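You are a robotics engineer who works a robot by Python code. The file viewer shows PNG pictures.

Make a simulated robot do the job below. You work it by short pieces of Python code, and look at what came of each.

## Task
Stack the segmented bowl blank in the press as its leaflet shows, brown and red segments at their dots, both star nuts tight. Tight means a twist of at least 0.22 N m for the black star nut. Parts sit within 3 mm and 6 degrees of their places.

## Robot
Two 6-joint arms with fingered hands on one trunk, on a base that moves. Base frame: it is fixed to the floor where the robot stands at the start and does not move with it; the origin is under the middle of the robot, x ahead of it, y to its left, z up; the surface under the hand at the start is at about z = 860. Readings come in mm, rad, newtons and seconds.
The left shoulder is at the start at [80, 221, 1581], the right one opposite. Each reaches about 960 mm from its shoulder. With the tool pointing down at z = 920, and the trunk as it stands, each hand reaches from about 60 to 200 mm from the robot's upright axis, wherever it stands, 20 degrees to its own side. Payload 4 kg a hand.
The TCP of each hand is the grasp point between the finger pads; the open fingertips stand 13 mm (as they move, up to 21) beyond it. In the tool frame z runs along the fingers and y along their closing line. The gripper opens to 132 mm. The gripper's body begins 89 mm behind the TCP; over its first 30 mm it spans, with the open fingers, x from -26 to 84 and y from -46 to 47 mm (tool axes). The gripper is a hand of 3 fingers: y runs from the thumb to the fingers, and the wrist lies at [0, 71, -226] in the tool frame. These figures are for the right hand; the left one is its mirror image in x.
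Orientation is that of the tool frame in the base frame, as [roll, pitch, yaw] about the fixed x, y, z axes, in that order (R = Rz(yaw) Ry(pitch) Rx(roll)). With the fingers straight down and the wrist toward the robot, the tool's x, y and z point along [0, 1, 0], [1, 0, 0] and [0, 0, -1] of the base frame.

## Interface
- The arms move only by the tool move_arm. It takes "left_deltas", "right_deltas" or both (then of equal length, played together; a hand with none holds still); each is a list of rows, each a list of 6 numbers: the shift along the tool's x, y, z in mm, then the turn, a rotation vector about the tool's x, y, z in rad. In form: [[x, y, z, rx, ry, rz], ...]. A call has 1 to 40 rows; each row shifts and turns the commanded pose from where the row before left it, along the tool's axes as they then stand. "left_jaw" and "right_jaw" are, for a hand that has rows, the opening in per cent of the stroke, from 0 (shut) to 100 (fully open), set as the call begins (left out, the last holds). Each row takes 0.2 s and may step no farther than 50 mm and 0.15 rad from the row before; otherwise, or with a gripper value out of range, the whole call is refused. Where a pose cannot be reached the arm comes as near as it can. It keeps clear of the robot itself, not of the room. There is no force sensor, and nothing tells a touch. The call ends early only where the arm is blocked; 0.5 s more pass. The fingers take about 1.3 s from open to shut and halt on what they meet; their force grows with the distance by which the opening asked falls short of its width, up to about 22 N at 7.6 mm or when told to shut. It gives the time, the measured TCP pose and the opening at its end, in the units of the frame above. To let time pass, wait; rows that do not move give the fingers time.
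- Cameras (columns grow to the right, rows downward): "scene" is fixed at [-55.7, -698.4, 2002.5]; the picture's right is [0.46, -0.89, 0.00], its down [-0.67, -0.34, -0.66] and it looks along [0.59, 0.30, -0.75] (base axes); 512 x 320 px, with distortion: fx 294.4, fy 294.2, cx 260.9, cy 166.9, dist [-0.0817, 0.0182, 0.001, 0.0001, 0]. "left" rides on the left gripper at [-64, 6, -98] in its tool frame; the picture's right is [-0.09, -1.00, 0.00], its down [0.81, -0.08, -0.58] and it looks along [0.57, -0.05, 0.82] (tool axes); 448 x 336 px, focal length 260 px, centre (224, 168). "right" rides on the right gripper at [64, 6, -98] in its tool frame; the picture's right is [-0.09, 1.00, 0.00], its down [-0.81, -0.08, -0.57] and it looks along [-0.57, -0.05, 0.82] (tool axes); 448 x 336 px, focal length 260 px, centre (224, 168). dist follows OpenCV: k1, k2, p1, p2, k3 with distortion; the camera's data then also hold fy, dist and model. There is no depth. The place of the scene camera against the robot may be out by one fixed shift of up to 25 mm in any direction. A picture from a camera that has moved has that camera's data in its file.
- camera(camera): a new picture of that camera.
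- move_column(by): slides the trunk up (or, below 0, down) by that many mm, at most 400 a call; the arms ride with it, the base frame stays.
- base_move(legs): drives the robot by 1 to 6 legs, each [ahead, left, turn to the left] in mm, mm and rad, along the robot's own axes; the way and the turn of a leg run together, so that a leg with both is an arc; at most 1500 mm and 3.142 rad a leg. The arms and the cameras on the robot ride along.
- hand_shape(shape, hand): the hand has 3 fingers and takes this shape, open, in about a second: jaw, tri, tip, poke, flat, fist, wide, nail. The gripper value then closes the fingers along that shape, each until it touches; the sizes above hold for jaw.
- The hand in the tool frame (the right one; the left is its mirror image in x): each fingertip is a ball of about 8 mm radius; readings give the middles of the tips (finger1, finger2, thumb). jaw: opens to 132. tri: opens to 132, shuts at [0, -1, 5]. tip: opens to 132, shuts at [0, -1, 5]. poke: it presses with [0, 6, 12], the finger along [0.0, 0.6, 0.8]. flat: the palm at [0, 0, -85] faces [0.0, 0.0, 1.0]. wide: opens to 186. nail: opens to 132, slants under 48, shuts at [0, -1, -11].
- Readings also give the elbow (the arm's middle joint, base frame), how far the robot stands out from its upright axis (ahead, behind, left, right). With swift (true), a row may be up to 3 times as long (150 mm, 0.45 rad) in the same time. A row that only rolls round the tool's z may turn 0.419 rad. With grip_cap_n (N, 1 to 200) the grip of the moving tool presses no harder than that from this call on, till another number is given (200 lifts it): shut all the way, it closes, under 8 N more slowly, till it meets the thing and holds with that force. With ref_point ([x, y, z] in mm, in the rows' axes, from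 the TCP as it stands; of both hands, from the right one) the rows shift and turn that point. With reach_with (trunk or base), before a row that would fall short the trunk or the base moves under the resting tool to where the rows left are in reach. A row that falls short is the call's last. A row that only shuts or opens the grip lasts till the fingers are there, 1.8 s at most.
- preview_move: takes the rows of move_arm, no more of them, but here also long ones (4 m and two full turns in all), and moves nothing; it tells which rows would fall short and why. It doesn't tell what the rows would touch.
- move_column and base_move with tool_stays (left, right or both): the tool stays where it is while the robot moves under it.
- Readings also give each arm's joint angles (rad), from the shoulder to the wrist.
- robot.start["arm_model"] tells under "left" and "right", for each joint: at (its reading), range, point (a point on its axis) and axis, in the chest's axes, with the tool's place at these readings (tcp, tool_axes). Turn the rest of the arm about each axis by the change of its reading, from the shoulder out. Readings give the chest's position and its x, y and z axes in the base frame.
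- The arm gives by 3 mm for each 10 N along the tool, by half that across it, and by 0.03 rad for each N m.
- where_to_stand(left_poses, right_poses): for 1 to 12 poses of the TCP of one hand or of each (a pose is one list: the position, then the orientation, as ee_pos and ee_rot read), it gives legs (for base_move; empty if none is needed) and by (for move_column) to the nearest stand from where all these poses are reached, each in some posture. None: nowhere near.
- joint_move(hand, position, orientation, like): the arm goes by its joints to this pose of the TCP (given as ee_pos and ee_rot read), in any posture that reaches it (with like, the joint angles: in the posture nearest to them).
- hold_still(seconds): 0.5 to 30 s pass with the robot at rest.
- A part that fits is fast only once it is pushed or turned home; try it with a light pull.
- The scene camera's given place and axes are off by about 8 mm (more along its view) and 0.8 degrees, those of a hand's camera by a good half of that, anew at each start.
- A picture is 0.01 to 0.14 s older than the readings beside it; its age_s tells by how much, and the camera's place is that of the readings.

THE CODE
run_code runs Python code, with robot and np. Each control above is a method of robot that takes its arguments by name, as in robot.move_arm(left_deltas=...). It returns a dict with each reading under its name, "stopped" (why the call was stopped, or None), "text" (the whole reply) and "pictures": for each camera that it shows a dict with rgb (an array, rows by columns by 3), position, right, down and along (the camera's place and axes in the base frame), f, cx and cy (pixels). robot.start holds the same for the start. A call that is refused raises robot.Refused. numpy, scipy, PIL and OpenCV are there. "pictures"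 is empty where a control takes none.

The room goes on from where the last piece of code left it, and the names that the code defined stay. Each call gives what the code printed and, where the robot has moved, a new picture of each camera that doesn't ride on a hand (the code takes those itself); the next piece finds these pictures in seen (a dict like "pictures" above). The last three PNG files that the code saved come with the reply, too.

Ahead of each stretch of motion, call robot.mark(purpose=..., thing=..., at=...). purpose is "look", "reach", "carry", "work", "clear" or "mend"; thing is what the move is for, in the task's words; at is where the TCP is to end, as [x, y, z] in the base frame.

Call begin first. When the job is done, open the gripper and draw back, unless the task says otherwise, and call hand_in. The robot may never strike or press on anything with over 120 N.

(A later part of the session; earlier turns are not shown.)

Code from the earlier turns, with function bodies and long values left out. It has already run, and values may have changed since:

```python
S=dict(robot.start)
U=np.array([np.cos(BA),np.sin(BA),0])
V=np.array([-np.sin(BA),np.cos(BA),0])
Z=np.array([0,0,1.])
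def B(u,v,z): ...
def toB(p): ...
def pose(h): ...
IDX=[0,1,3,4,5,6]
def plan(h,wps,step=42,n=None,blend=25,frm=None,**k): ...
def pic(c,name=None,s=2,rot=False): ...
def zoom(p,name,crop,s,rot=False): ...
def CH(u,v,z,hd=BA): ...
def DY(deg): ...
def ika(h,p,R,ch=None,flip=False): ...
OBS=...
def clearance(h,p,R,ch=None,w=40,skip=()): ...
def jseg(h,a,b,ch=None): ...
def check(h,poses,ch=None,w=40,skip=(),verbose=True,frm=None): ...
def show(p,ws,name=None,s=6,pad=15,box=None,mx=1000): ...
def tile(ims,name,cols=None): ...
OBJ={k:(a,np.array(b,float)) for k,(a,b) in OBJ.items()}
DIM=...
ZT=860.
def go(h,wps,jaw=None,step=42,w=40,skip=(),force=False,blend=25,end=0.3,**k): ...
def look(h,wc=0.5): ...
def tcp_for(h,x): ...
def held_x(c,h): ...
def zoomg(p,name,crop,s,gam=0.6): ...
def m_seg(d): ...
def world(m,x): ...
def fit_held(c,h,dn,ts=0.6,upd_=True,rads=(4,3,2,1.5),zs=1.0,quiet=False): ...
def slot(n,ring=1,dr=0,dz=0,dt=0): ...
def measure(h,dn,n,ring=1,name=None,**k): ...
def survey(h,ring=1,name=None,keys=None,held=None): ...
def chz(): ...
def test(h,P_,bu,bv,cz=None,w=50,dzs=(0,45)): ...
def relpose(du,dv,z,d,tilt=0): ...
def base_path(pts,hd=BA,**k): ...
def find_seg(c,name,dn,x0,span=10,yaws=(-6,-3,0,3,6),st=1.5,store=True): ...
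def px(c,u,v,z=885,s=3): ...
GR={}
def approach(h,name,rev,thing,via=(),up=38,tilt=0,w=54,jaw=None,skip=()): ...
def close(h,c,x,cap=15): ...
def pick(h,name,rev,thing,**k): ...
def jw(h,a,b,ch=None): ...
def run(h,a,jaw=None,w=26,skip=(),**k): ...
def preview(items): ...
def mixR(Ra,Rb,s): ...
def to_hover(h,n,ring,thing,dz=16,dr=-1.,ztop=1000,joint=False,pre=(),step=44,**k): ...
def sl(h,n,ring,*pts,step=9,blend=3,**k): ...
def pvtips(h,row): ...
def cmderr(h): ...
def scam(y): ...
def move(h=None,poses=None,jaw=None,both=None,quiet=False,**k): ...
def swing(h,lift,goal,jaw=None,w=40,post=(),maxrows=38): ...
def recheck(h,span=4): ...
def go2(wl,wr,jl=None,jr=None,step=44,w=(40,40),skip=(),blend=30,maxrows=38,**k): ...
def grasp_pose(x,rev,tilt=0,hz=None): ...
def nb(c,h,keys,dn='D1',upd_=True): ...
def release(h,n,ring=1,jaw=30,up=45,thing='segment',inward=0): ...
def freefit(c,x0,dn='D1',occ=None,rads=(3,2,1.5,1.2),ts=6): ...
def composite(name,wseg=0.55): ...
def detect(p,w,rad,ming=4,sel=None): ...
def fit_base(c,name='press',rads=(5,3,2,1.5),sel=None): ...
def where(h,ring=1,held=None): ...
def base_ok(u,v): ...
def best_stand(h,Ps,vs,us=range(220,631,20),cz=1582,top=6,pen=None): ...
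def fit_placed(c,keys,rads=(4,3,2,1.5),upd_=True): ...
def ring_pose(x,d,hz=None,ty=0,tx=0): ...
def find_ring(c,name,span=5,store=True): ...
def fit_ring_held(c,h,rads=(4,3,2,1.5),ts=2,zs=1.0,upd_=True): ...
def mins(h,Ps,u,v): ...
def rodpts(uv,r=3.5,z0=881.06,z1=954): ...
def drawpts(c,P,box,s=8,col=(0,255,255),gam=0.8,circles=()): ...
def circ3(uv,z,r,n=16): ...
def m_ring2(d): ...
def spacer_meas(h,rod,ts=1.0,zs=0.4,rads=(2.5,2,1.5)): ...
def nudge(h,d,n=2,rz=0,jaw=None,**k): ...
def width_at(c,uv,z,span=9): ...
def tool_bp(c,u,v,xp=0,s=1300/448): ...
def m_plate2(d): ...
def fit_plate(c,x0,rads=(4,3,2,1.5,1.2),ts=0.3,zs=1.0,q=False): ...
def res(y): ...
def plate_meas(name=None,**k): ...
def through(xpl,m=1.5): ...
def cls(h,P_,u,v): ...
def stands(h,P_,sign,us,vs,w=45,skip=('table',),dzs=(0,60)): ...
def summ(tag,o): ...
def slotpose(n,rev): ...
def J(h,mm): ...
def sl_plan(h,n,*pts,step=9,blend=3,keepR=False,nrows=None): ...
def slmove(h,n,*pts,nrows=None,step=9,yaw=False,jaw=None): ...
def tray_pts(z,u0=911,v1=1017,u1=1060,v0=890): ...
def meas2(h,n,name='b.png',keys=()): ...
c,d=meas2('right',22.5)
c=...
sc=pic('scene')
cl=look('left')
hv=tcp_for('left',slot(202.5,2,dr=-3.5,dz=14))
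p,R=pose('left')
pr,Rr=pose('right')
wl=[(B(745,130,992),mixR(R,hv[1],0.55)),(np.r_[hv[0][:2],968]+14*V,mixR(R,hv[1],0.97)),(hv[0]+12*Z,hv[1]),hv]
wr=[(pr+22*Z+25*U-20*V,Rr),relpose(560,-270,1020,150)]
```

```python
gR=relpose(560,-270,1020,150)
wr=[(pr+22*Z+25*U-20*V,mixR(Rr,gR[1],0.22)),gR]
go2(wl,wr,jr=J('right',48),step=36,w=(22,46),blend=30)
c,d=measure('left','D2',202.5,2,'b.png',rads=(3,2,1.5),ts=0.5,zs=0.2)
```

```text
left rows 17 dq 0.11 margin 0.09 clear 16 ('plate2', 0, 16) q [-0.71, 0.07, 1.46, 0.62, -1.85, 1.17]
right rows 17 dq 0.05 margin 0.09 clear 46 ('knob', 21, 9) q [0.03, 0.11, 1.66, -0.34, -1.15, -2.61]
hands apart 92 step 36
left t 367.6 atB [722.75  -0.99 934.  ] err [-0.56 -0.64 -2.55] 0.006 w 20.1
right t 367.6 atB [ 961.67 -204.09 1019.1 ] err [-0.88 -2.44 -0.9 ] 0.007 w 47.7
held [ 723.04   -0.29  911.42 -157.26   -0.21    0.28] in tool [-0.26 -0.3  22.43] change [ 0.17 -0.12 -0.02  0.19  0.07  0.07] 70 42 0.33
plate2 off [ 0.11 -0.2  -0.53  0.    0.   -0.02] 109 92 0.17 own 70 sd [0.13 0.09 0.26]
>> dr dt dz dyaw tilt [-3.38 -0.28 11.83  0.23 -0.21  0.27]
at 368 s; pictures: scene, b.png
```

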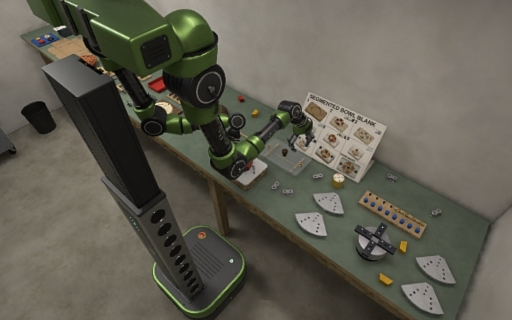

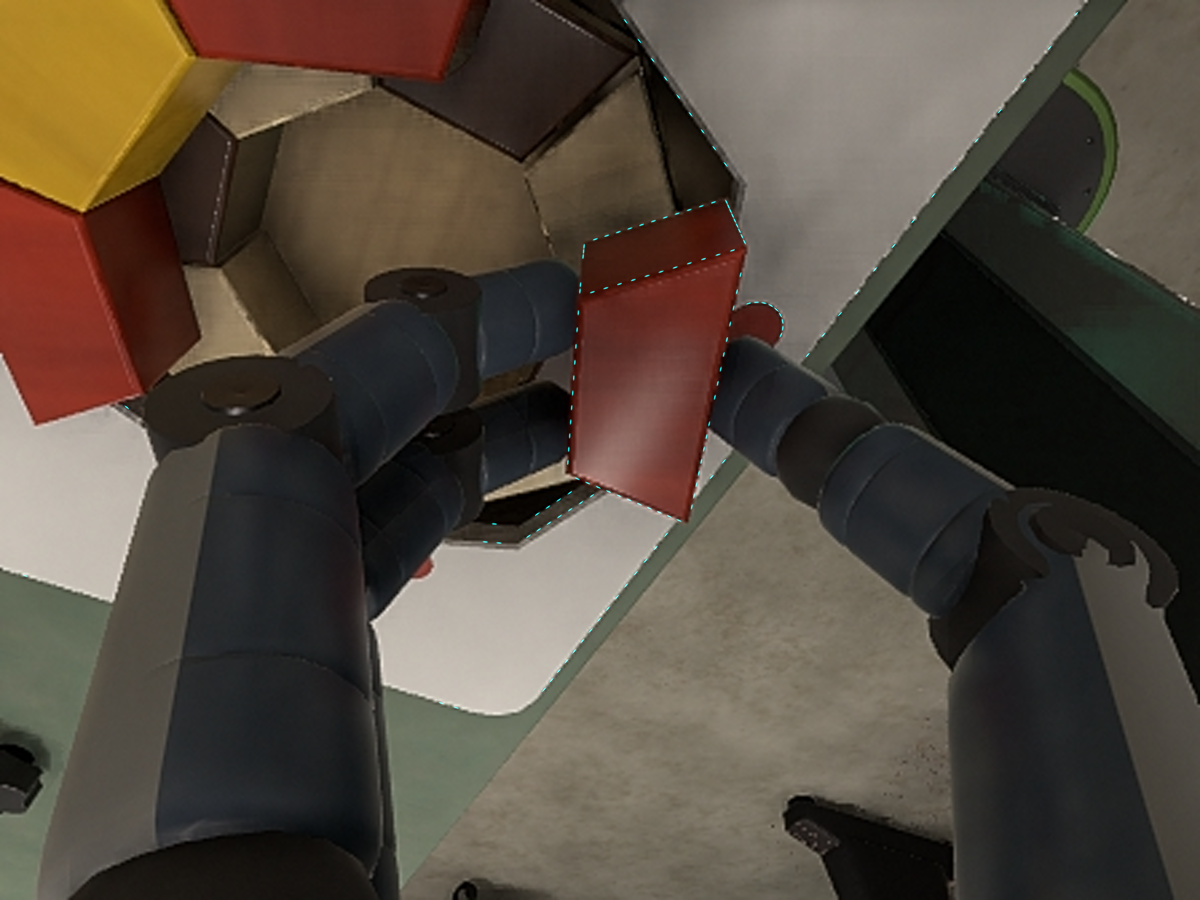

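```python
slmove('left',202.5,(-3.0,4.0,0),(-1.2,1.2,0),step=5); c,d=meas2('left',202.5,None)
slmove('left',202.5,(-0.1,-0.3,0),nrows=2); c,d=meas2('left',202.5)
if abs(d[1])<0.8 and d[0]>-0.8 and d[2]<1.1:
    release('left',202.5,2,jaw=J('left',38),up=50,thing='red segment'); c=survey('left',2,'a.png')
```

```text
left t 368.9 atB [719.37  -1.95 923.6 ] err [-1.6  -0.7  -0.17] 0.001 w 20.1
in-hand check: 75 edges, median 0.34 px
plate2 off [-0.42 -0.27 -0.58 -0.04 -0.01 -0.  ] 110 93 0.19 own 74 sd [0.11 0.09 0.2 ]
>> dr dt dz dyaw tilt [-1.02 -0.67  1.45  0.16 -0.29  0.27]
left t 369.6 atB [720.63  -3.   922.8 ] err [ 0.66 -1.3   0.53] 0.001 w 19.9
in-hand check: 74 edges, median 0.55 px
plate2 off [ 0.03  0.21 -0.57  0.04  0.03 -0.02] 106 83 0.16 own 66 sd [0.13 0.1  0.25]
>> dr dt dz dyaw tilt [-0.65  1.14  1.26  0.19 -0.31  0.31]
at 370 s; pictures: scene, b.png
```

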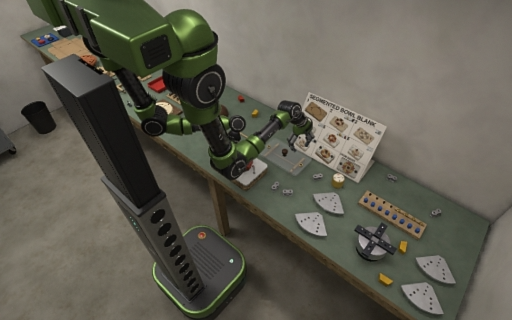

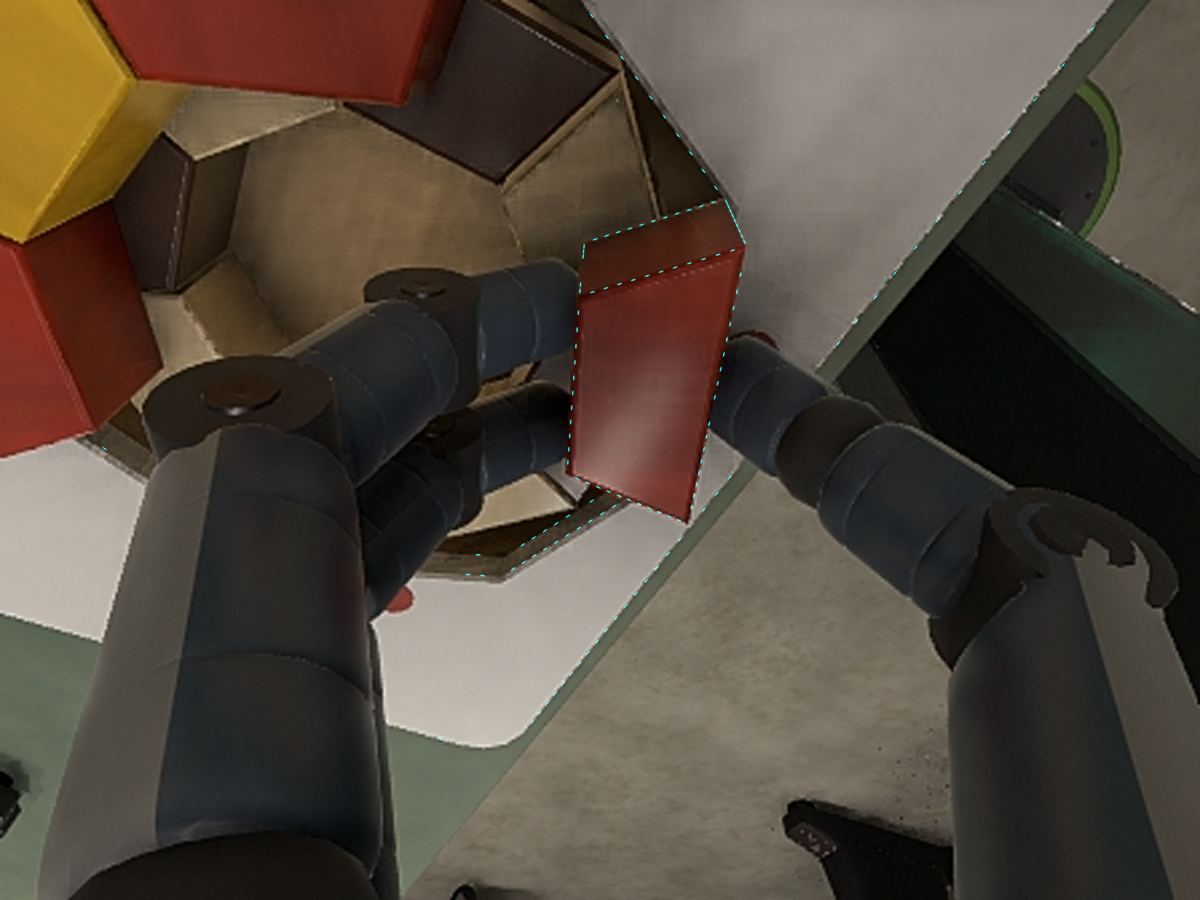

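```python
slmove('left',202.5,(-0.2,-0.2,0.5),nrows=2); c,d=meas2('left',202.5,None)
if abs(d[1])<0.9 and d[0]>-0.9 and d[2]<1.3:
    release('left',202.5,2,jaw=J('left',38),up=50,thing='red segment'); c=survey('left',2,'a.png')
```

```text
left t 370.3 atB [721.32  -3.36 922.5 ] err [ 1.08 -1.22  0.13] 0.001 w 19.9
in-hand check: 75 edges, median 0.58 px
plate2 off [-0.12 -0.46 -0.63  0.02  0.02 -0.01] 99 79 0.16 own 66 sd [0.16 0.11 0.29]
>> dr dt dz dyaw tilt [-0.49  0.89  0.37  0.19 -0.23  0.26]
left t 373.1 atB [719.84  -3.58 971.9 ] err [-0.83 -1.24 -1.04] 0.001 w 37.2
plate2 off [-0.12 -0.32  0.49  0.01  0.01 -0.02] 219 179 0.16 own 116 sd [0.06 0.08 0.12]
  placed (2, 337.5) [-0.57 -0.94  0.13  0.22  0.04  0.07] 49 45 0.1 sd [0.22 0.28 0.45]
  placed (2, 292.5) [-0.47  1.02  0.   -0.6  -0.03  0.03] 25 22 0.2 sd [0.24 0.22 0.54]
  placed (2, 22.5) [-0.84 -1.15 -0.31 -0.13 -0.08 -0.06] 66 57 0.14 sd [0.17 0.32 0.38]
  placed (2, 202.5) [-0.46  1.05 -0.23  0.5  -0.05 -0.  ] 73 62 0.18 sd [0.14 0.18 0.27]
at 373 s; pictures: scene, a.png
```

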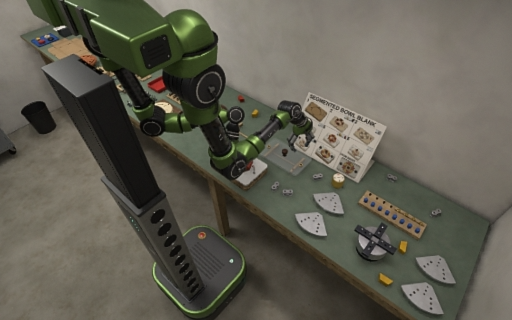

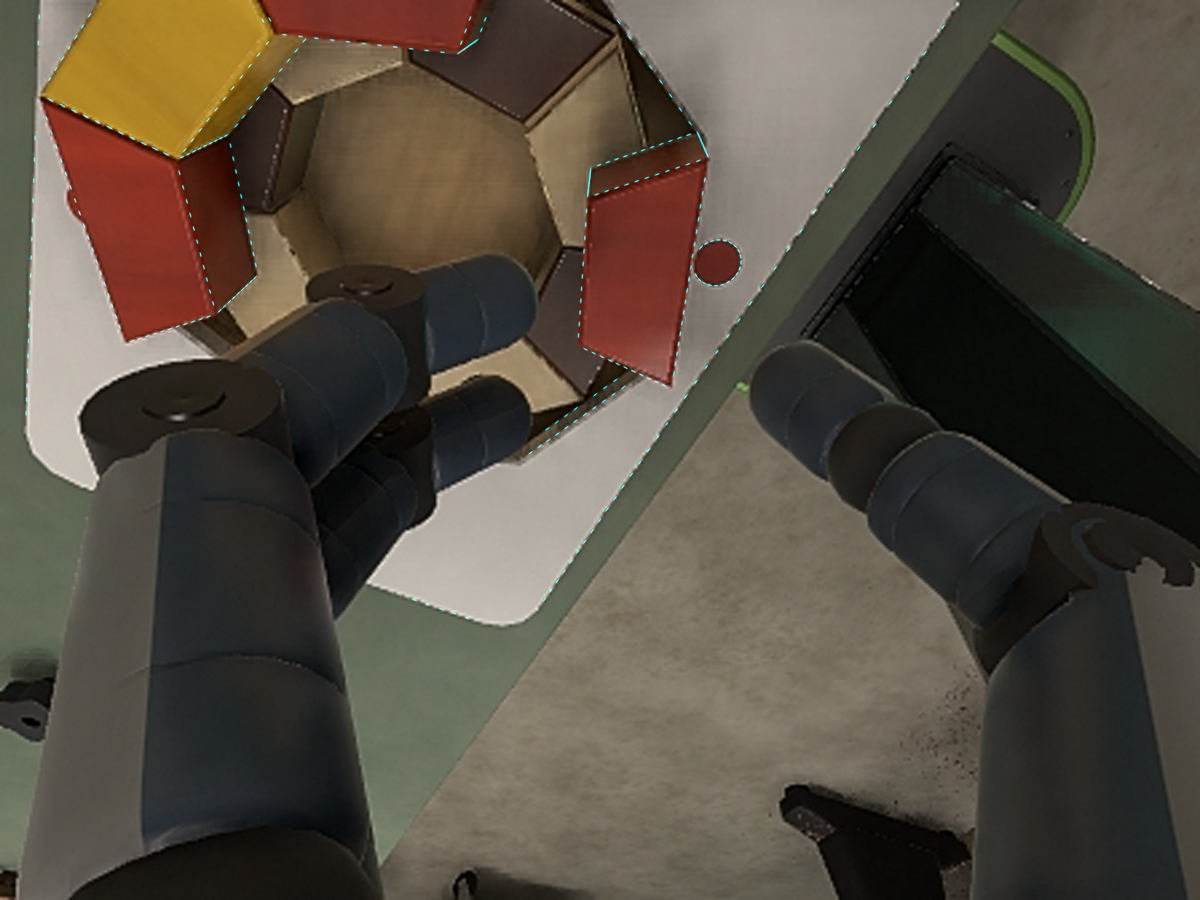

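```python
p,R=pose('left'); gL=relpose(385,345,1000,110); g=grasp_pose(OBJ['r2'][1],True,(0,0,-2.2,2))
robot.mark(purpose='clear',thing='red segment',at=gL[0].tolist())
go('left',[(p+10*Z+50*V,mixR(R,gL[1],0.2)),(B(745,140,992),mixR(R,gL[1],0.5)),gL],step=42,w=38,blend=30)
robot.mark(purpose='reach',thing='red segment',at=g[0].tolist())
ST=(600,575); print(test('right',g,*ST,w=38))
base_path([(412,565),ST])
c=look('right'); x,i=find_seg(c,'r2','D2',OBJ['r2'][1],8); x3,i3=find_seg(c,'y3','D2',OBJ['y3'][1],8)
show(c,[i['w'],i3['w']],'a.png',box=(0,0,448,336),mx=1200)
```

```text
left rows 15 dq 0.14 margin 0.09 clear 23 ('rodL', 11, 5) q [0.6, -0.1, 1.84, 0.71, -1.86, 1.49]
left t 377.1 atB [786.54 416.31 997.  ] err [-1.01  2.96 -3.  ] 0.003 w 37.2
marg [0.5  0.61] q [-0.18  0.24  1.22 -0.46 -0.89 -2.39] clear (np.float64(7.536023528201895), 'wall', 28)
t 382.4 base [596.66 567.29] -0.208 L [977.71 917.87 998.3 ] R [1157.1   300.46 1020.2 ]
r2 [1204.51  409.34  859.23  -21.93] 80 69 0.2 sd [0.3  0.52 0.71 0.48]
y3 [1149.3   237.58  859.7   106.56] 25 21 0.14 sd [0.26 0.37 0.79 1.16]
at 382 s; pictures: scene, a.png
```

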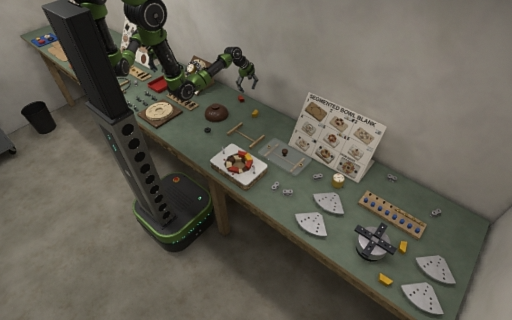

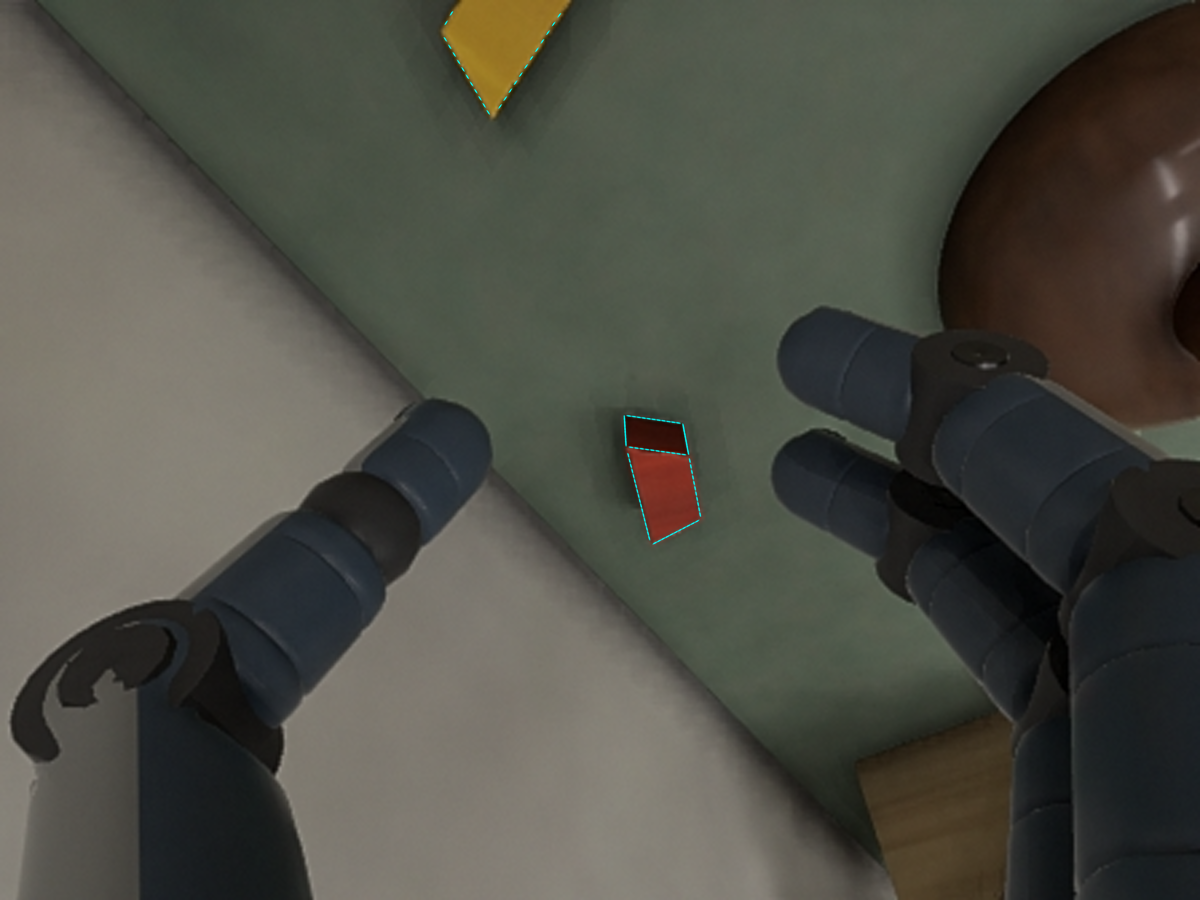

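```python
s=1200/448; W_=[px(c,u,v,ZT,s)[0] for u,v in [(150,120),(400,378),(560,535),(750,728)]]; print(np.round(W_,1))
OBS['wall'][0]=min(1272,float(np.min(W_)))
TL=(0,0,-2.0,2.0); g=grasp_pose(OBJ['r2'][1],True,TL); GR['right']=('r2',True,TL)
go('right',[(g[0]+60*Z-6*U,g[1]),(g[0]+17*Z,g[1])],step=30,w=38,blend=20,jaw=J('right',38),end=0.25)
ok,good,c,x=recheck('right')
if good:
    g=grasp_pose(x,True,TL); p,R=pose('right'); go('right',[(g[0]+0.7*Z,R)],step=8,w=38)
    ok,good,c,x=recheck('right')
    if ok:
        xx=x.copy(); xx[:2]+=2*np.array([np.cos(np.radians(x[3]+180)),np.sin(np.radians(x[3]+180))])
        c=close('right',c,xx); show(c,world(m_seg(DIM['D2']),held_x(c,'right')),'a.png',box=(0,0,448,336),mx=900)
```

```text
[1270.7 1271.4 1269.  1267.8]
right rows 9 dq 0.10 margin 0.40 clear 3 ('wall', 28, 8) q [-0.18, 0.3, 1.06, -0.51, -0.81, -2.31]
right t 384.7 atB [1203.87  413.36  897.3 ] err [ 0.93  1.24 -2.05] 0.006 w 38.0
r2 [1205.27  410.26  858.8   -21.68] 79 62 0.18 sd [0.08 0.12 0.3  0.19]
to go [ 0.76  0.17 14.97] yaw 0.4 good True
right rows 4 dq 0.02 margin 0.46 clear 2 ('wall', 28, 0) q [-0.19, 0.31, 0.99, -0.55, -0.76, -2.26]
right t 385.9 atB [1204.21  410.88  883.8 ] err [ 0.53 -2.16  0.75] 0.003 w 38.0
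r2 [1204.91  409.86  859.09  -21.47] 80 68 0.2 sd [0.07 0.12 0.22 0.19]
to go [-1.25  1.95  1.04] yaw 0.6 good True
grip right t 387.4 w 21.7 [[11.6, 18.7, 4.7], [-12.4, 18.0, 5.5], [0.0, -17.7, 3.2]] [1204.43  410.82  883.7 ]
held [1204.89  410.37  859.73  -21.71    0.15   -0.35] in tool [ 0.26 -0.13 23.58] change [ 1.65 -0.24  0.73 -0.17  0.08 -0.34] 74 59 0.23
at 387 s; pictures: scene, a.png
```

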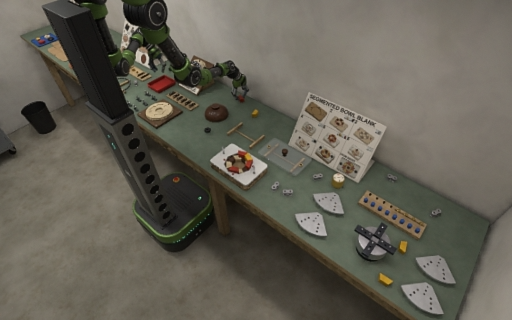

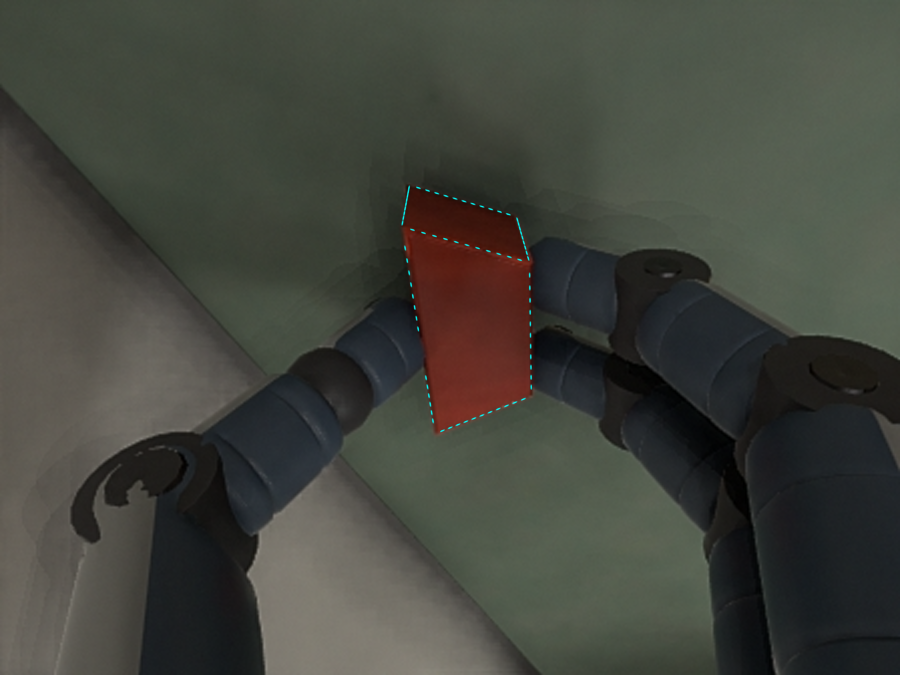

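```python
gy=grasp_pose(OBJ['y3'][1],False)
for u in (550,570,590,610):
  for v in (-105,-120,-140):
    ch=CH(u,v,1582)
    print(u,v,'y3',np.round([ika('left',gy[0]+z*Z,gy[1],ch)[1] for z in (0,100)],2),'67.5',np.round([ika('left',slotpose(67.5,0)[0]+z*Z,DY(67.5),ch)[1] for z in (0,35,70)],2),'112.5',np.round([ika('right',*tcp_for('right',slot(112.5,2,dz=z)),ch)[1] for z in (0,35,70)],2),np.round(ika('right',*tcp_for('right',slot(112.5,2)),ch)[0][IDX],2))
p,R=pose('right'); goal=relpose(380,-300,1020,-105); lift=[(p+40*Z-8*U,R),relpose(400,-230,1040,135)]
wl=lift+jseg('right',lift[-1],goal); a=plan('right',wl,step=48,start=0.35,end=0.25); print(len(a),check('right',a,w=24,skip=('table',)))
print(np.array([toB(q[0]) for q in a]).round().tolist()); print([round(clearance('right',*q,w=24)[0]) for q in a])
```

```text
550 -105 y3 [0.01 0.42] 67.5 [0.24 0.16 0.08] 112.5 [0.71 0.71 0.71] [-1.16 -0.05  1.57  0.55 -1.06  2.18]
550 -120 y3 [-0.03  0.41] 67.5 [0.19 0.11 0.03] 112.5 [0.69 0.69 0.69] [-1.17 -0.01  1.53  0.54 -1.05  2.19]
550 -140 y3 [-0.09  0.4 ] 67.5 [ 0.13  0.05 -0.03] 112.5 [0.67 0.67 0.67] [-1.19  0.04  1.47  0.54 -1.03  2.21]
570 -105 y3 [0.15 0.38] 67.5 [0.25 0.17 0.1 ] 112.5 [0.66 0.66 0.66] [-1.21 -0.07  1.59  0.53 -1.03  2.23]
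570 -120 y3 [0.1  0.37] 67.5 [0.2  0.12 0.04] 112.5 [0.64 0.64 0.64] [-1.22 -0.03  1.55  0.52 -1.02  2.24]
570 -140 y3 [0.04 0.36] 67.5 [ 0.14  0.05 -0.03] 112.5 [0.63 0.63 0.63] [-1.24  0.02  1.49  0.51 -1.01  2.26]
590 -105 y3 [0.28 0.35] 67.5 [0.26 0.19 0.11] 112.5 [0.6 0.6 0.6] [-1.26 -0.09  1.61  0.5  -1.01  2.29]
590 -120 y3 [0.24 0.34] 67.5 [0.21 0.13 0.05] 112.5 [0.59 0.59 0.59] [-1.28 -0.05  1.57  0.49 -1.    2.3 ]
590 -140 y3 [0.18 0.33] 67.5 [ 0.14  0.06 -0.02] 112.5 [0.58 0.58 0.58] [-1.29  0.    1.51  0.49 -0.99  2.31]
610 -105 y3 [0.41 0.32] 67.5 [0.28 0.2  0.13] 112.5 [0.55 0.55 0.55] [-1.32 -0.1   1.62  0.47 -0.98  2.35]
610 -120 y3 [0.37 0.31] 67.5 [0.21 0.14 0.06] 112.5 [0.54 0.54 0.54] [-1.33 -0.06  1.58  0.46 -0.97  2.36]
610 -140 y3 [0.31 0.3 ] 67.5 [ 0.14  0.06 -0.02] 112.5 [0.52 0.52 0.52] [-1.34 -0.01  1.53  0.46 -0.97  2.37]
right rows 39 dq 0.22 margin 0.12 clear 6 ('wall', 28, 0) q [0.49, -0.16, 1.96, 0.73, -1.88, 1.56]
39 True
[[1202.0, 411.0, 900.0], [1186.0, 407.0, 928.0], [1148.0, 393.0, 952.0], [1108.0, 378.0, 975.0], [1069.0, 364.0, 998.0], [1029.0, 349.0, 1021.0], [999.0, 341.0, 1039.0], [1004.0, 350.0, 1037.0], [1010.0, 359.0, 1036.0], [1017.0, 366.0, 1036.0], [1025.0, 372.0, 1037.0], [1033.0, 376.0, 1039.0], [1041.0, 378.0, 1041.0], [1049.0, 379.0, 1044.0], [1057.0, 378.0, 1047.0], [1065.0, 376.0, 1050.0], [1073.0, 371.0, 1053.0], [1079.0, 366.0, 1055.0], [1085.0, 359.0, 1057.0], [1090.0, 351.0, 1059.0], [1094.0, 342.0, 1059.0], [1096.0, 333.0, 1059.0], [1097.0, 323.0, 1058.0], [1096.0, 313.0, 1057.0], [1095.0, 303.0, 1054.0], [1091.0, 293.0, 1051.0], [1087.0, 284.0, 1048.0], [1081.0, 276.0, 1044.0], [1073.0, 269.0, 1040.0], [1065.0, 263.0, 1035.0], [1055.0, 259.0, 1031.0], [1044.0, 256.0, 1027.0], [1033.0, 254.0, 1023.0], [1021.0, 254.0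, 1021.0], [1009.0, 256.0, 1019.0], [997.0, 259.0, 1018.0], [986.0, 263.0, 1019.0], [980.0, 266.0, 1020.0], [977.0, 267.0, 1020.0]]
[6, 22, 62, 51, 54, 77, 94, 92, 90, 89, 89, 89, 91, 93, 95, 98, 101, 104, 105, 106, 107, 107, 107, 107, 107, 107, 106, 106, 105, 105, 104, 103, 101, 100, 98, 96, 95, 94, 94]
at 387 s; pictures: none, as the robot has not moved
```

```python
for lp in [(1130,400,985,152),(1100,395,1000,148),(1070,385,1010,145)]:
    lift=[(p+35*Z-8*U,R),(B(*lp[:3]),DY(lp[3]))]; wl=lift+jseg('right',lift[-1],goal); a=plan('right',wl,step=48,start=0.35,end=0.25,blend=30)
    print(lp,len(a),check('right',a,w=24,skip=('table',))); print(np.array([toB(q[0]) for q in a])[::3].round().tolist()); print([round(clearance('right',*q,w=24)[0]) for q in a][::2])
```

```text
right rows 38 dq 0.23 margin 0.12 clear 7 ('wall', 28, 0) q [0.49, -0.16, 1.96, 0.73, -1.88, 1.56]
(1130, 400, 985, 152) 38 True
[[1201.0, 411.0, 899.0], [1130.0, 403.0, 984.0], [1132.0, 418.0, 987.0], [1141.0, 424.0, 998.0], [1155.0, 416.0, 1012.0], [1166.0, 397.0, 1026.0], [1171.0, 366.0, 1035.0], [1165.0, 331.0, 1038.0], [1147.0, 296.0, 1034.0], [1115.0, 269.0, 1026.0], [1072.0, 254.0, 1017.0], [1023.0, 255.0, 1014.0], [981.0, 266.0, 1019.0]]
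[7, 56, 73, 79, 91, 106, 93, 81, 73, 69, 72, 82, 93, 97, 98, 98, 96, 94, 94]
right rows 38 dq 0.23 margin 0.12 clear 7 ('wall', 28, 0) q [0.49, -0.16, 1.96, 0.73, -1.88, 1.56]
(1100, 395, 1000, 148) 38 True
[[1201.0, 411.0, 900.0], [1113.0, 397.0, 989.0], [1104.0, 412.0, 999.0], [1116.0, 420.0, 1008.0], [1131.0, 416.0, 1020.0], [1145.0, 398.0, 1033.0], [1153.0, 369.0, 1041.0], [1150.0, 334.0, 1043.0], [1134.0, 299.0, 1039.0], [1106.0, 272.0, 1030.0], [1066.0, 256.0, 1020.0], [1020.0, 256.0, 1016.0], [981.0, 266.0, 1019.0]]
[7, 61, 65, 68, 79, 95, 110, 103, 93, 87, 88, 96, 97, 98, 99, 98, 96, 95, 94]
right rows 39 dq 0.22 margin 0.12 clear 7 ('wall', 28, 0) q [0.49, -0.16, 1.96, 0.73, -1.88, 1.56]
(1070, 385, 1010, 145) 39 True
[[1201.0, 411.0, 899.0], [1110.0, 393.0, 981.0], [1074.0, 400.0, 1008.0], [1087.0, 412.0, 1013.0], [1105.0, 412.0, 1024.0], [1122.0, 399.0, 1036.0], [1133.0, 375.0, 1044.0], [1136.0, 342.0, 1047.0], [1126.0, 309.0, 1044.0], [1104.0, 279.0, 1035.0], [1071.0, 261.0, 1025.0], [1030.0, 255.0, 1017.0], [988.0, 263.0, 1018.0]]
[7, 62, 63, 65, 71, 83, 96, 102, 100, 99, 98, 97, 98, 99, 99, 99, 97, 96, 94, 94]
at 387 s; pictures: none, as the robot has not moved
```

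```python
robot.mark(purpose='carry',thing='red segment',at=tcp_for('right',slot(112.5,2))[0].tolist())
lift=[(p+35*Z-8*U,R),(B(1125,400,990),DY(151))]; wl=lift+jseg('right',lift[-1],goal); a=plan('right',wl,step=48,start=0.35,end=0.25,blend=30)
run('right',a,w=24,skip=('table',))
c=look('right'); xr,ir=fit_held(c,'right','D2',rads=(5,4,3,2,1.5),ts=2,zs=0.5)
x3,i3=find_seg(c,'y3','D2',OBJ['y3'][1],8,store=False)
ST=(595,-118); base_path([(412,555),(408,-105),ST])
cl=look('left'); x3,i3=find_seg(cl,'y3','D2',OBJ['y3'][1],8,store=False)
tile([show(c,ir['w'],box=(0,0,448,336),mx=800),show(cl,i3['w'],box=(0,0,448,336),mx=800)],'a.png')
```

```text
right rows 38 dq 0.23 margin 0.12 clear 7 ('wall', 28, 0) q [0.49, -0.16, 1.96, 0.73, -1.88, 1.56]
right t 395.5 atB [ 975.82  268.47 1019.9 ] err [-0.83  1.17 -0.14] 0.005 w 20.0
held [976.64 269.35 996.27  75.27   0.1   -1.03] in tool [ 0.74 -1.08 23.48] change [ 0.71  0.8   0.09 -0.3  -0.51 -0.75] 71 61 0.17
y3 [1149.32  239.    859.65  106.97] 0 0 9 sd [50.  50.   0.8 50. ]
t 402.6 base [ 584.61 -123.6 ] -0.208 L [968.13 225.08 997.9 ] R [ 964.5 -424.3 1020.5]
y3 [1149.32  239.    859.65  106.97] 0 0 9 sd [50.  50.   0.8 50. ]
at 403 s; pictures: scene, a.png
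```

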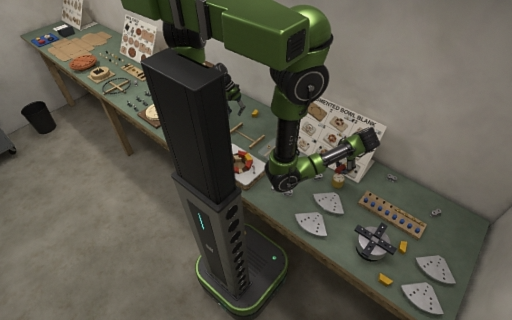

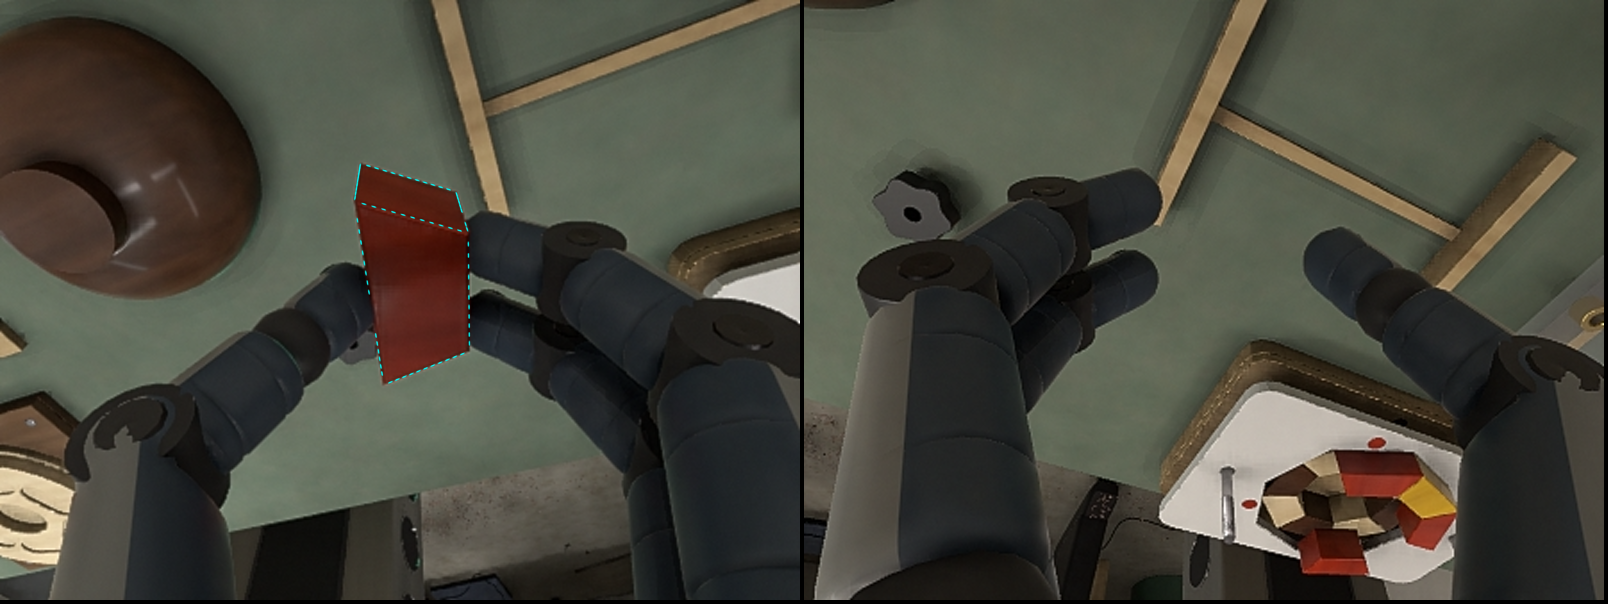

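```python
g=grasp_pose(OBJ['y3'][1],False)
ok=pick('left','y3',False,'yellow segment',via=[(g[0]+75*Z-25*U,g[1])],jaw=J('left',46),w=46); print(ok,S['left_fingertips'])
```

```text
left rows 9 dq 0.20 margin 0.15 clear 8 ('table', 0, 8) q [0.42, 0.48, 0.72, 0.71, -1.37, 1.23]
left t 405.7 atB [1149.23  239.82  883.5 ] err [0.06 0.35 1.15] 0.004 w 44.9
y3 [1149.12  238.47  859.42  106.14] 73 55 0.29 sd [0.17 0.19 0.37 0.37]
to go [-0.6  -1.4   0.65] yaw -0.9 good True
grip left t 407.4 w 20.2 [[-12.3, 18.1, 5.3], [11.8, 17.9, 5.6], [-0.4, -18.1, 3.8]] [1149.41  239.97  883.5 ]
held [1148.4   240.19  859.92  106.48   -0.08    0.25] in tool [-0.28 -0.12 23.08] change [-0.89  1.58  0.5   0.34 -0.08  0.25] 78 51 0.28
True [[-12.3, 18.1, 5.3], [11.8, 17.9, 5.6], [-0.4, -18.1, 3.8]]
at 407 s; pictures: scene, a.png
```

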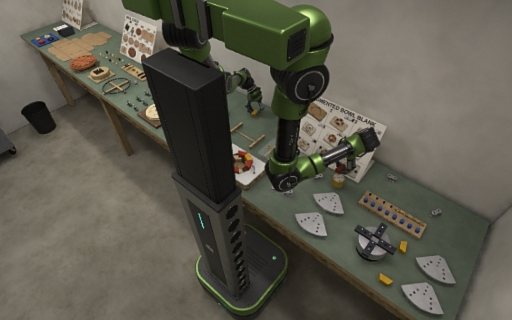

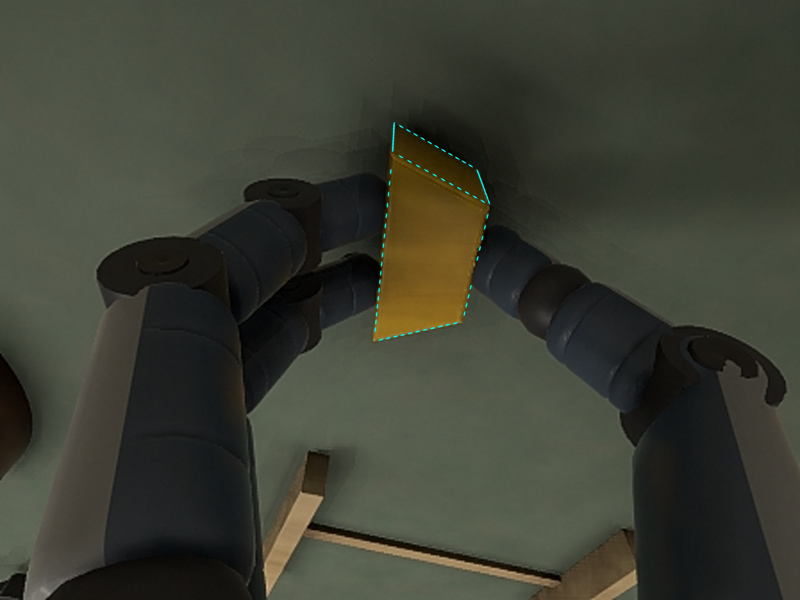

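```python
hv=tcp_for('left',slot(67.5,2,dr=-5.6,dt=3.8,dz=30)); p,R=pose('left')
robot.mark(purpose='carry',thing='yellow segment',at=tcp_for('left',slot(67.5,2))[0].tolist())
go('left',[(p+65*Z-25*U,R),(np.r_[hv[0][:2],975]+22*U+8*V,mixR(R,hv[1],0.95)),(hv[0]+8*Z,hv[1]),hv],step=40,w=22,blend=22,end=0.15)
c,d=measure('left','D2',67.5,2,'b.png',rads=(4,3,2,1.5),ts=1.5,zs=0.4); o=nb(c,'left',[(2,22.5)],'D2')
```

```text
left rows 14 dq 0.21 margin 0.05 clear 14 ('rodL', 3, 13) q [0.22, -0.61, 2.07, 0.58, -1.86, 1.02]
left t 411.7 atB [787.68  66.05 953.1 ] err [ 1.91 -0.32 -0.11] 0.003 w 20.2
held [788.01  66.69 929.26  67.82   0.87   0.9 ] in tool [-0.39 -0.3  22.99] change [ 0.04 -0.21  0.09  0.35  0.95  1.05] 71 62 0.24
plate2 off [ 0.21 -0.42  0.46  0.04 -0.03 -0.02] 148 115 0.21 own 80 sd [0.08 0.09 0.12]
>> dr dt dz dyaw tilt [-4.11  2.3  28.68  0.28  0.9   0.89]
  placed (2, 22.5) [ 0.23 -0.78  0.4  -0.57  0.03 -0.24] 55 46 0.18 sd [0.16 0.13 0.37]
at 412 s; pictures: scene, b.png
```

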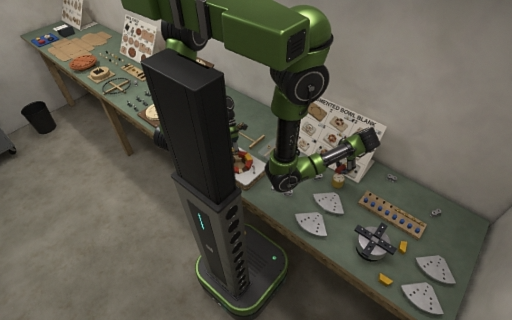

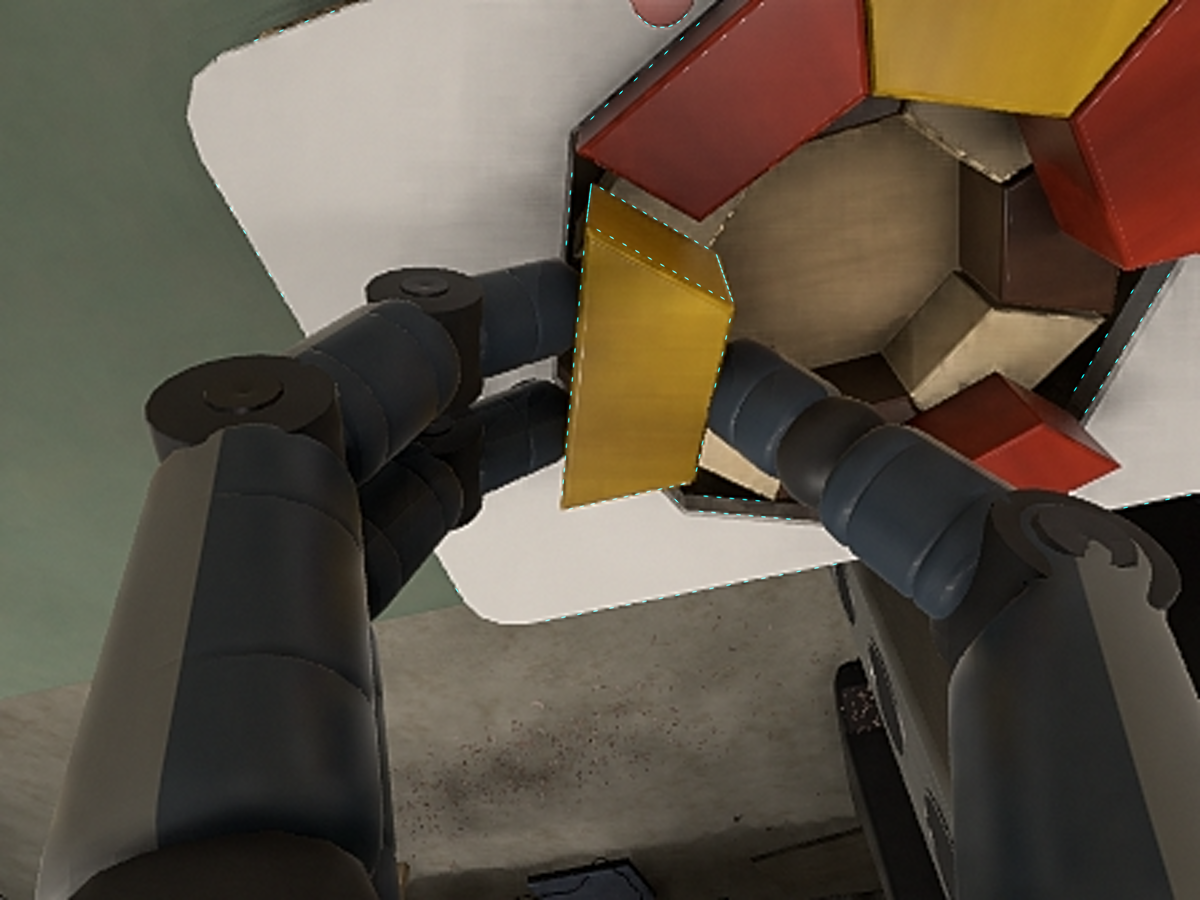

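```python
slmove('left',67.5,(-4.1,10,2.3),(-3.9,3.2,2.1),(-1.6,1.5,0.4),step=8); c,d=meas2('left',67.5,keys=[22.5])
```

```text
left t 413.5 atB [790.36  68.28 923.1 ] err [ 0.01 -0.64 -1.53] 0.002 w 20.2
in-hand check: 47 edges, median 0.32 px
plate2 off [ 0.91 -0.74 -0.42  0.03 -0.03 -0.02] 159 137 0.2 own 109 sd [0.08 0.06 0.12]
>> dr dt dz dyaw tilt [-1.41  1.98  0.46  0.26  0.84  0.91]
  placed (2, 22.5) [ 0.27 -1.22  0.55 -0.12  0.06  0.16] 58 49 0.12 sd [0.11 0.12 0.32]
at 413 s; pictures: scene, b.png
```

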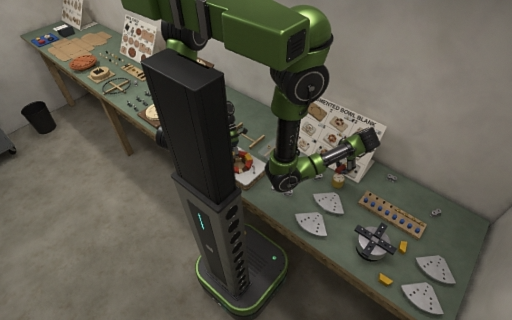

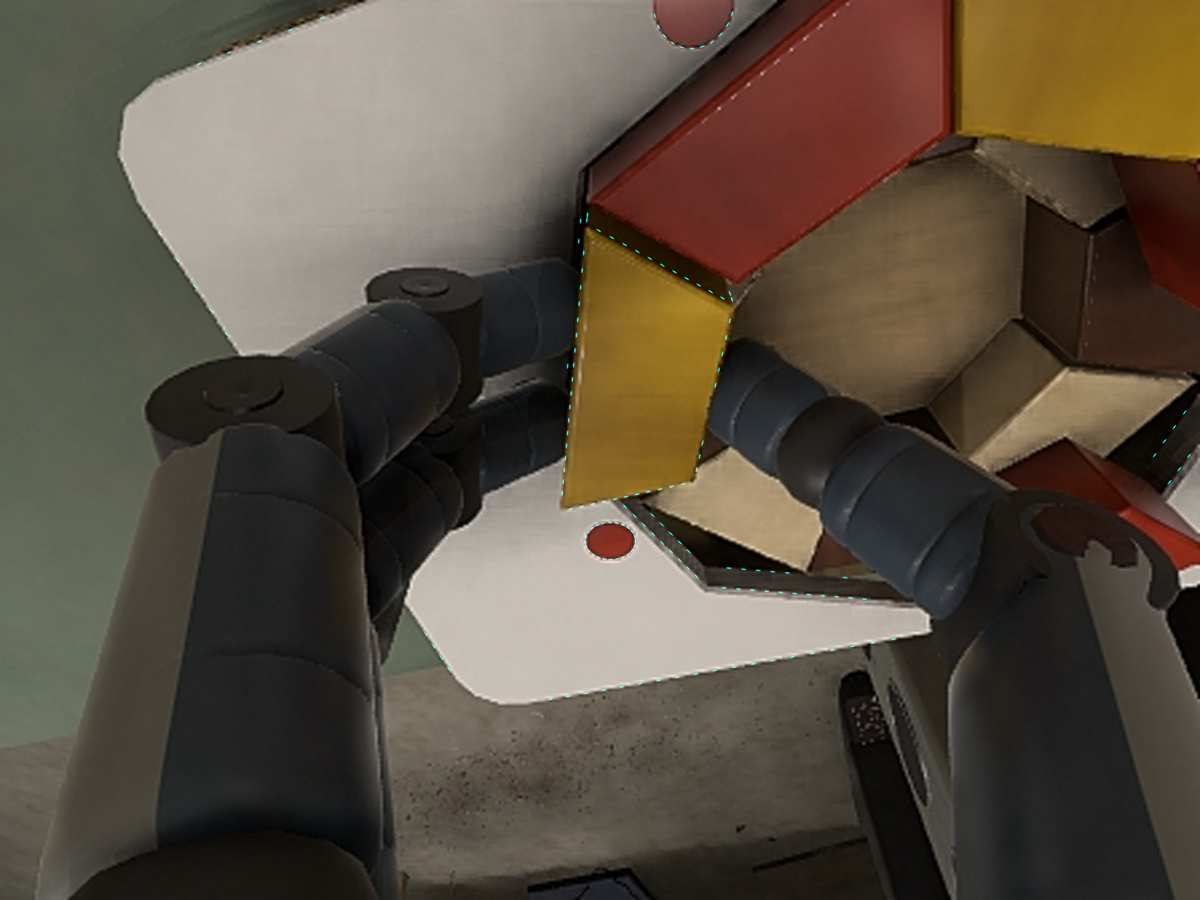

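```python
slmove('left',67.5,(-0.3,0.4,-0.2),nrows=2); c,d=meas2('left',67.5,None)
if abs(d[1]+0.3)<0.9 and d[0]>-0.9 and d[2]<1.2:
    release('left',67.5,2,jaw=J('left',36),up=52,thing='yellow segment'); c=survey('left',2,'a.png')
```

```text
left t 414.1 atB [791.3   69.11 923.4 ] err [-0.08 -0.81 -0.13] 0.002 w 20.2
in-hand check: 44 edges, median 0.25 px
plate2 off [-0.02 -0.33  0.12  0.03 -0.02 -0.01] 166 138 0.2 own 112 sd [0.08 0.06 0.11]
>> dr dt dz dyaw tilt [-0.08  0.1  -0.12  0.22  0.89  0.89]
left t 416.8 atB [793.78  68.53 974.9 ] err [ 2.58 -1.69 -0.11] 0.003 w 35.8
plate2 off [ 0.02 -0.23  0.48  0.07 -0.05 -0.02] 254 202 0.19 own 139 sd [0.07 0.06 0.11]
  placed (2, 337.5) [-0.16  0.54 -0.05  0.19  0.01  0.01] 27 19 0.13 sd [0.22 0.29 0.55]
  placed (2, 292.5) [-0.75  1.09 -0.27 -0.16  0.05 -0.11] 64 54 0.16 sd [0.26 0.26 0.33]
  placed (2, 22.5) [ 0.23 -0.81  0.27 -0.3   0.06 -0.09] 62 56 0.19 sd [0.13 0.13 0.38]
  placed (2, 202.5) [-1.25  0.63 -0.11  0.2  -0.   -0.  ] 52 49 0.19 sd [0.39 0.27 0.54]
  placed (2, 67.5) [ 0.89 -0.91  0.15  0.24  0.01  0.06] 57 41 0.18 sd [0.27 0.2  0.33]
at 417 s; pictures: scene, a.png
```

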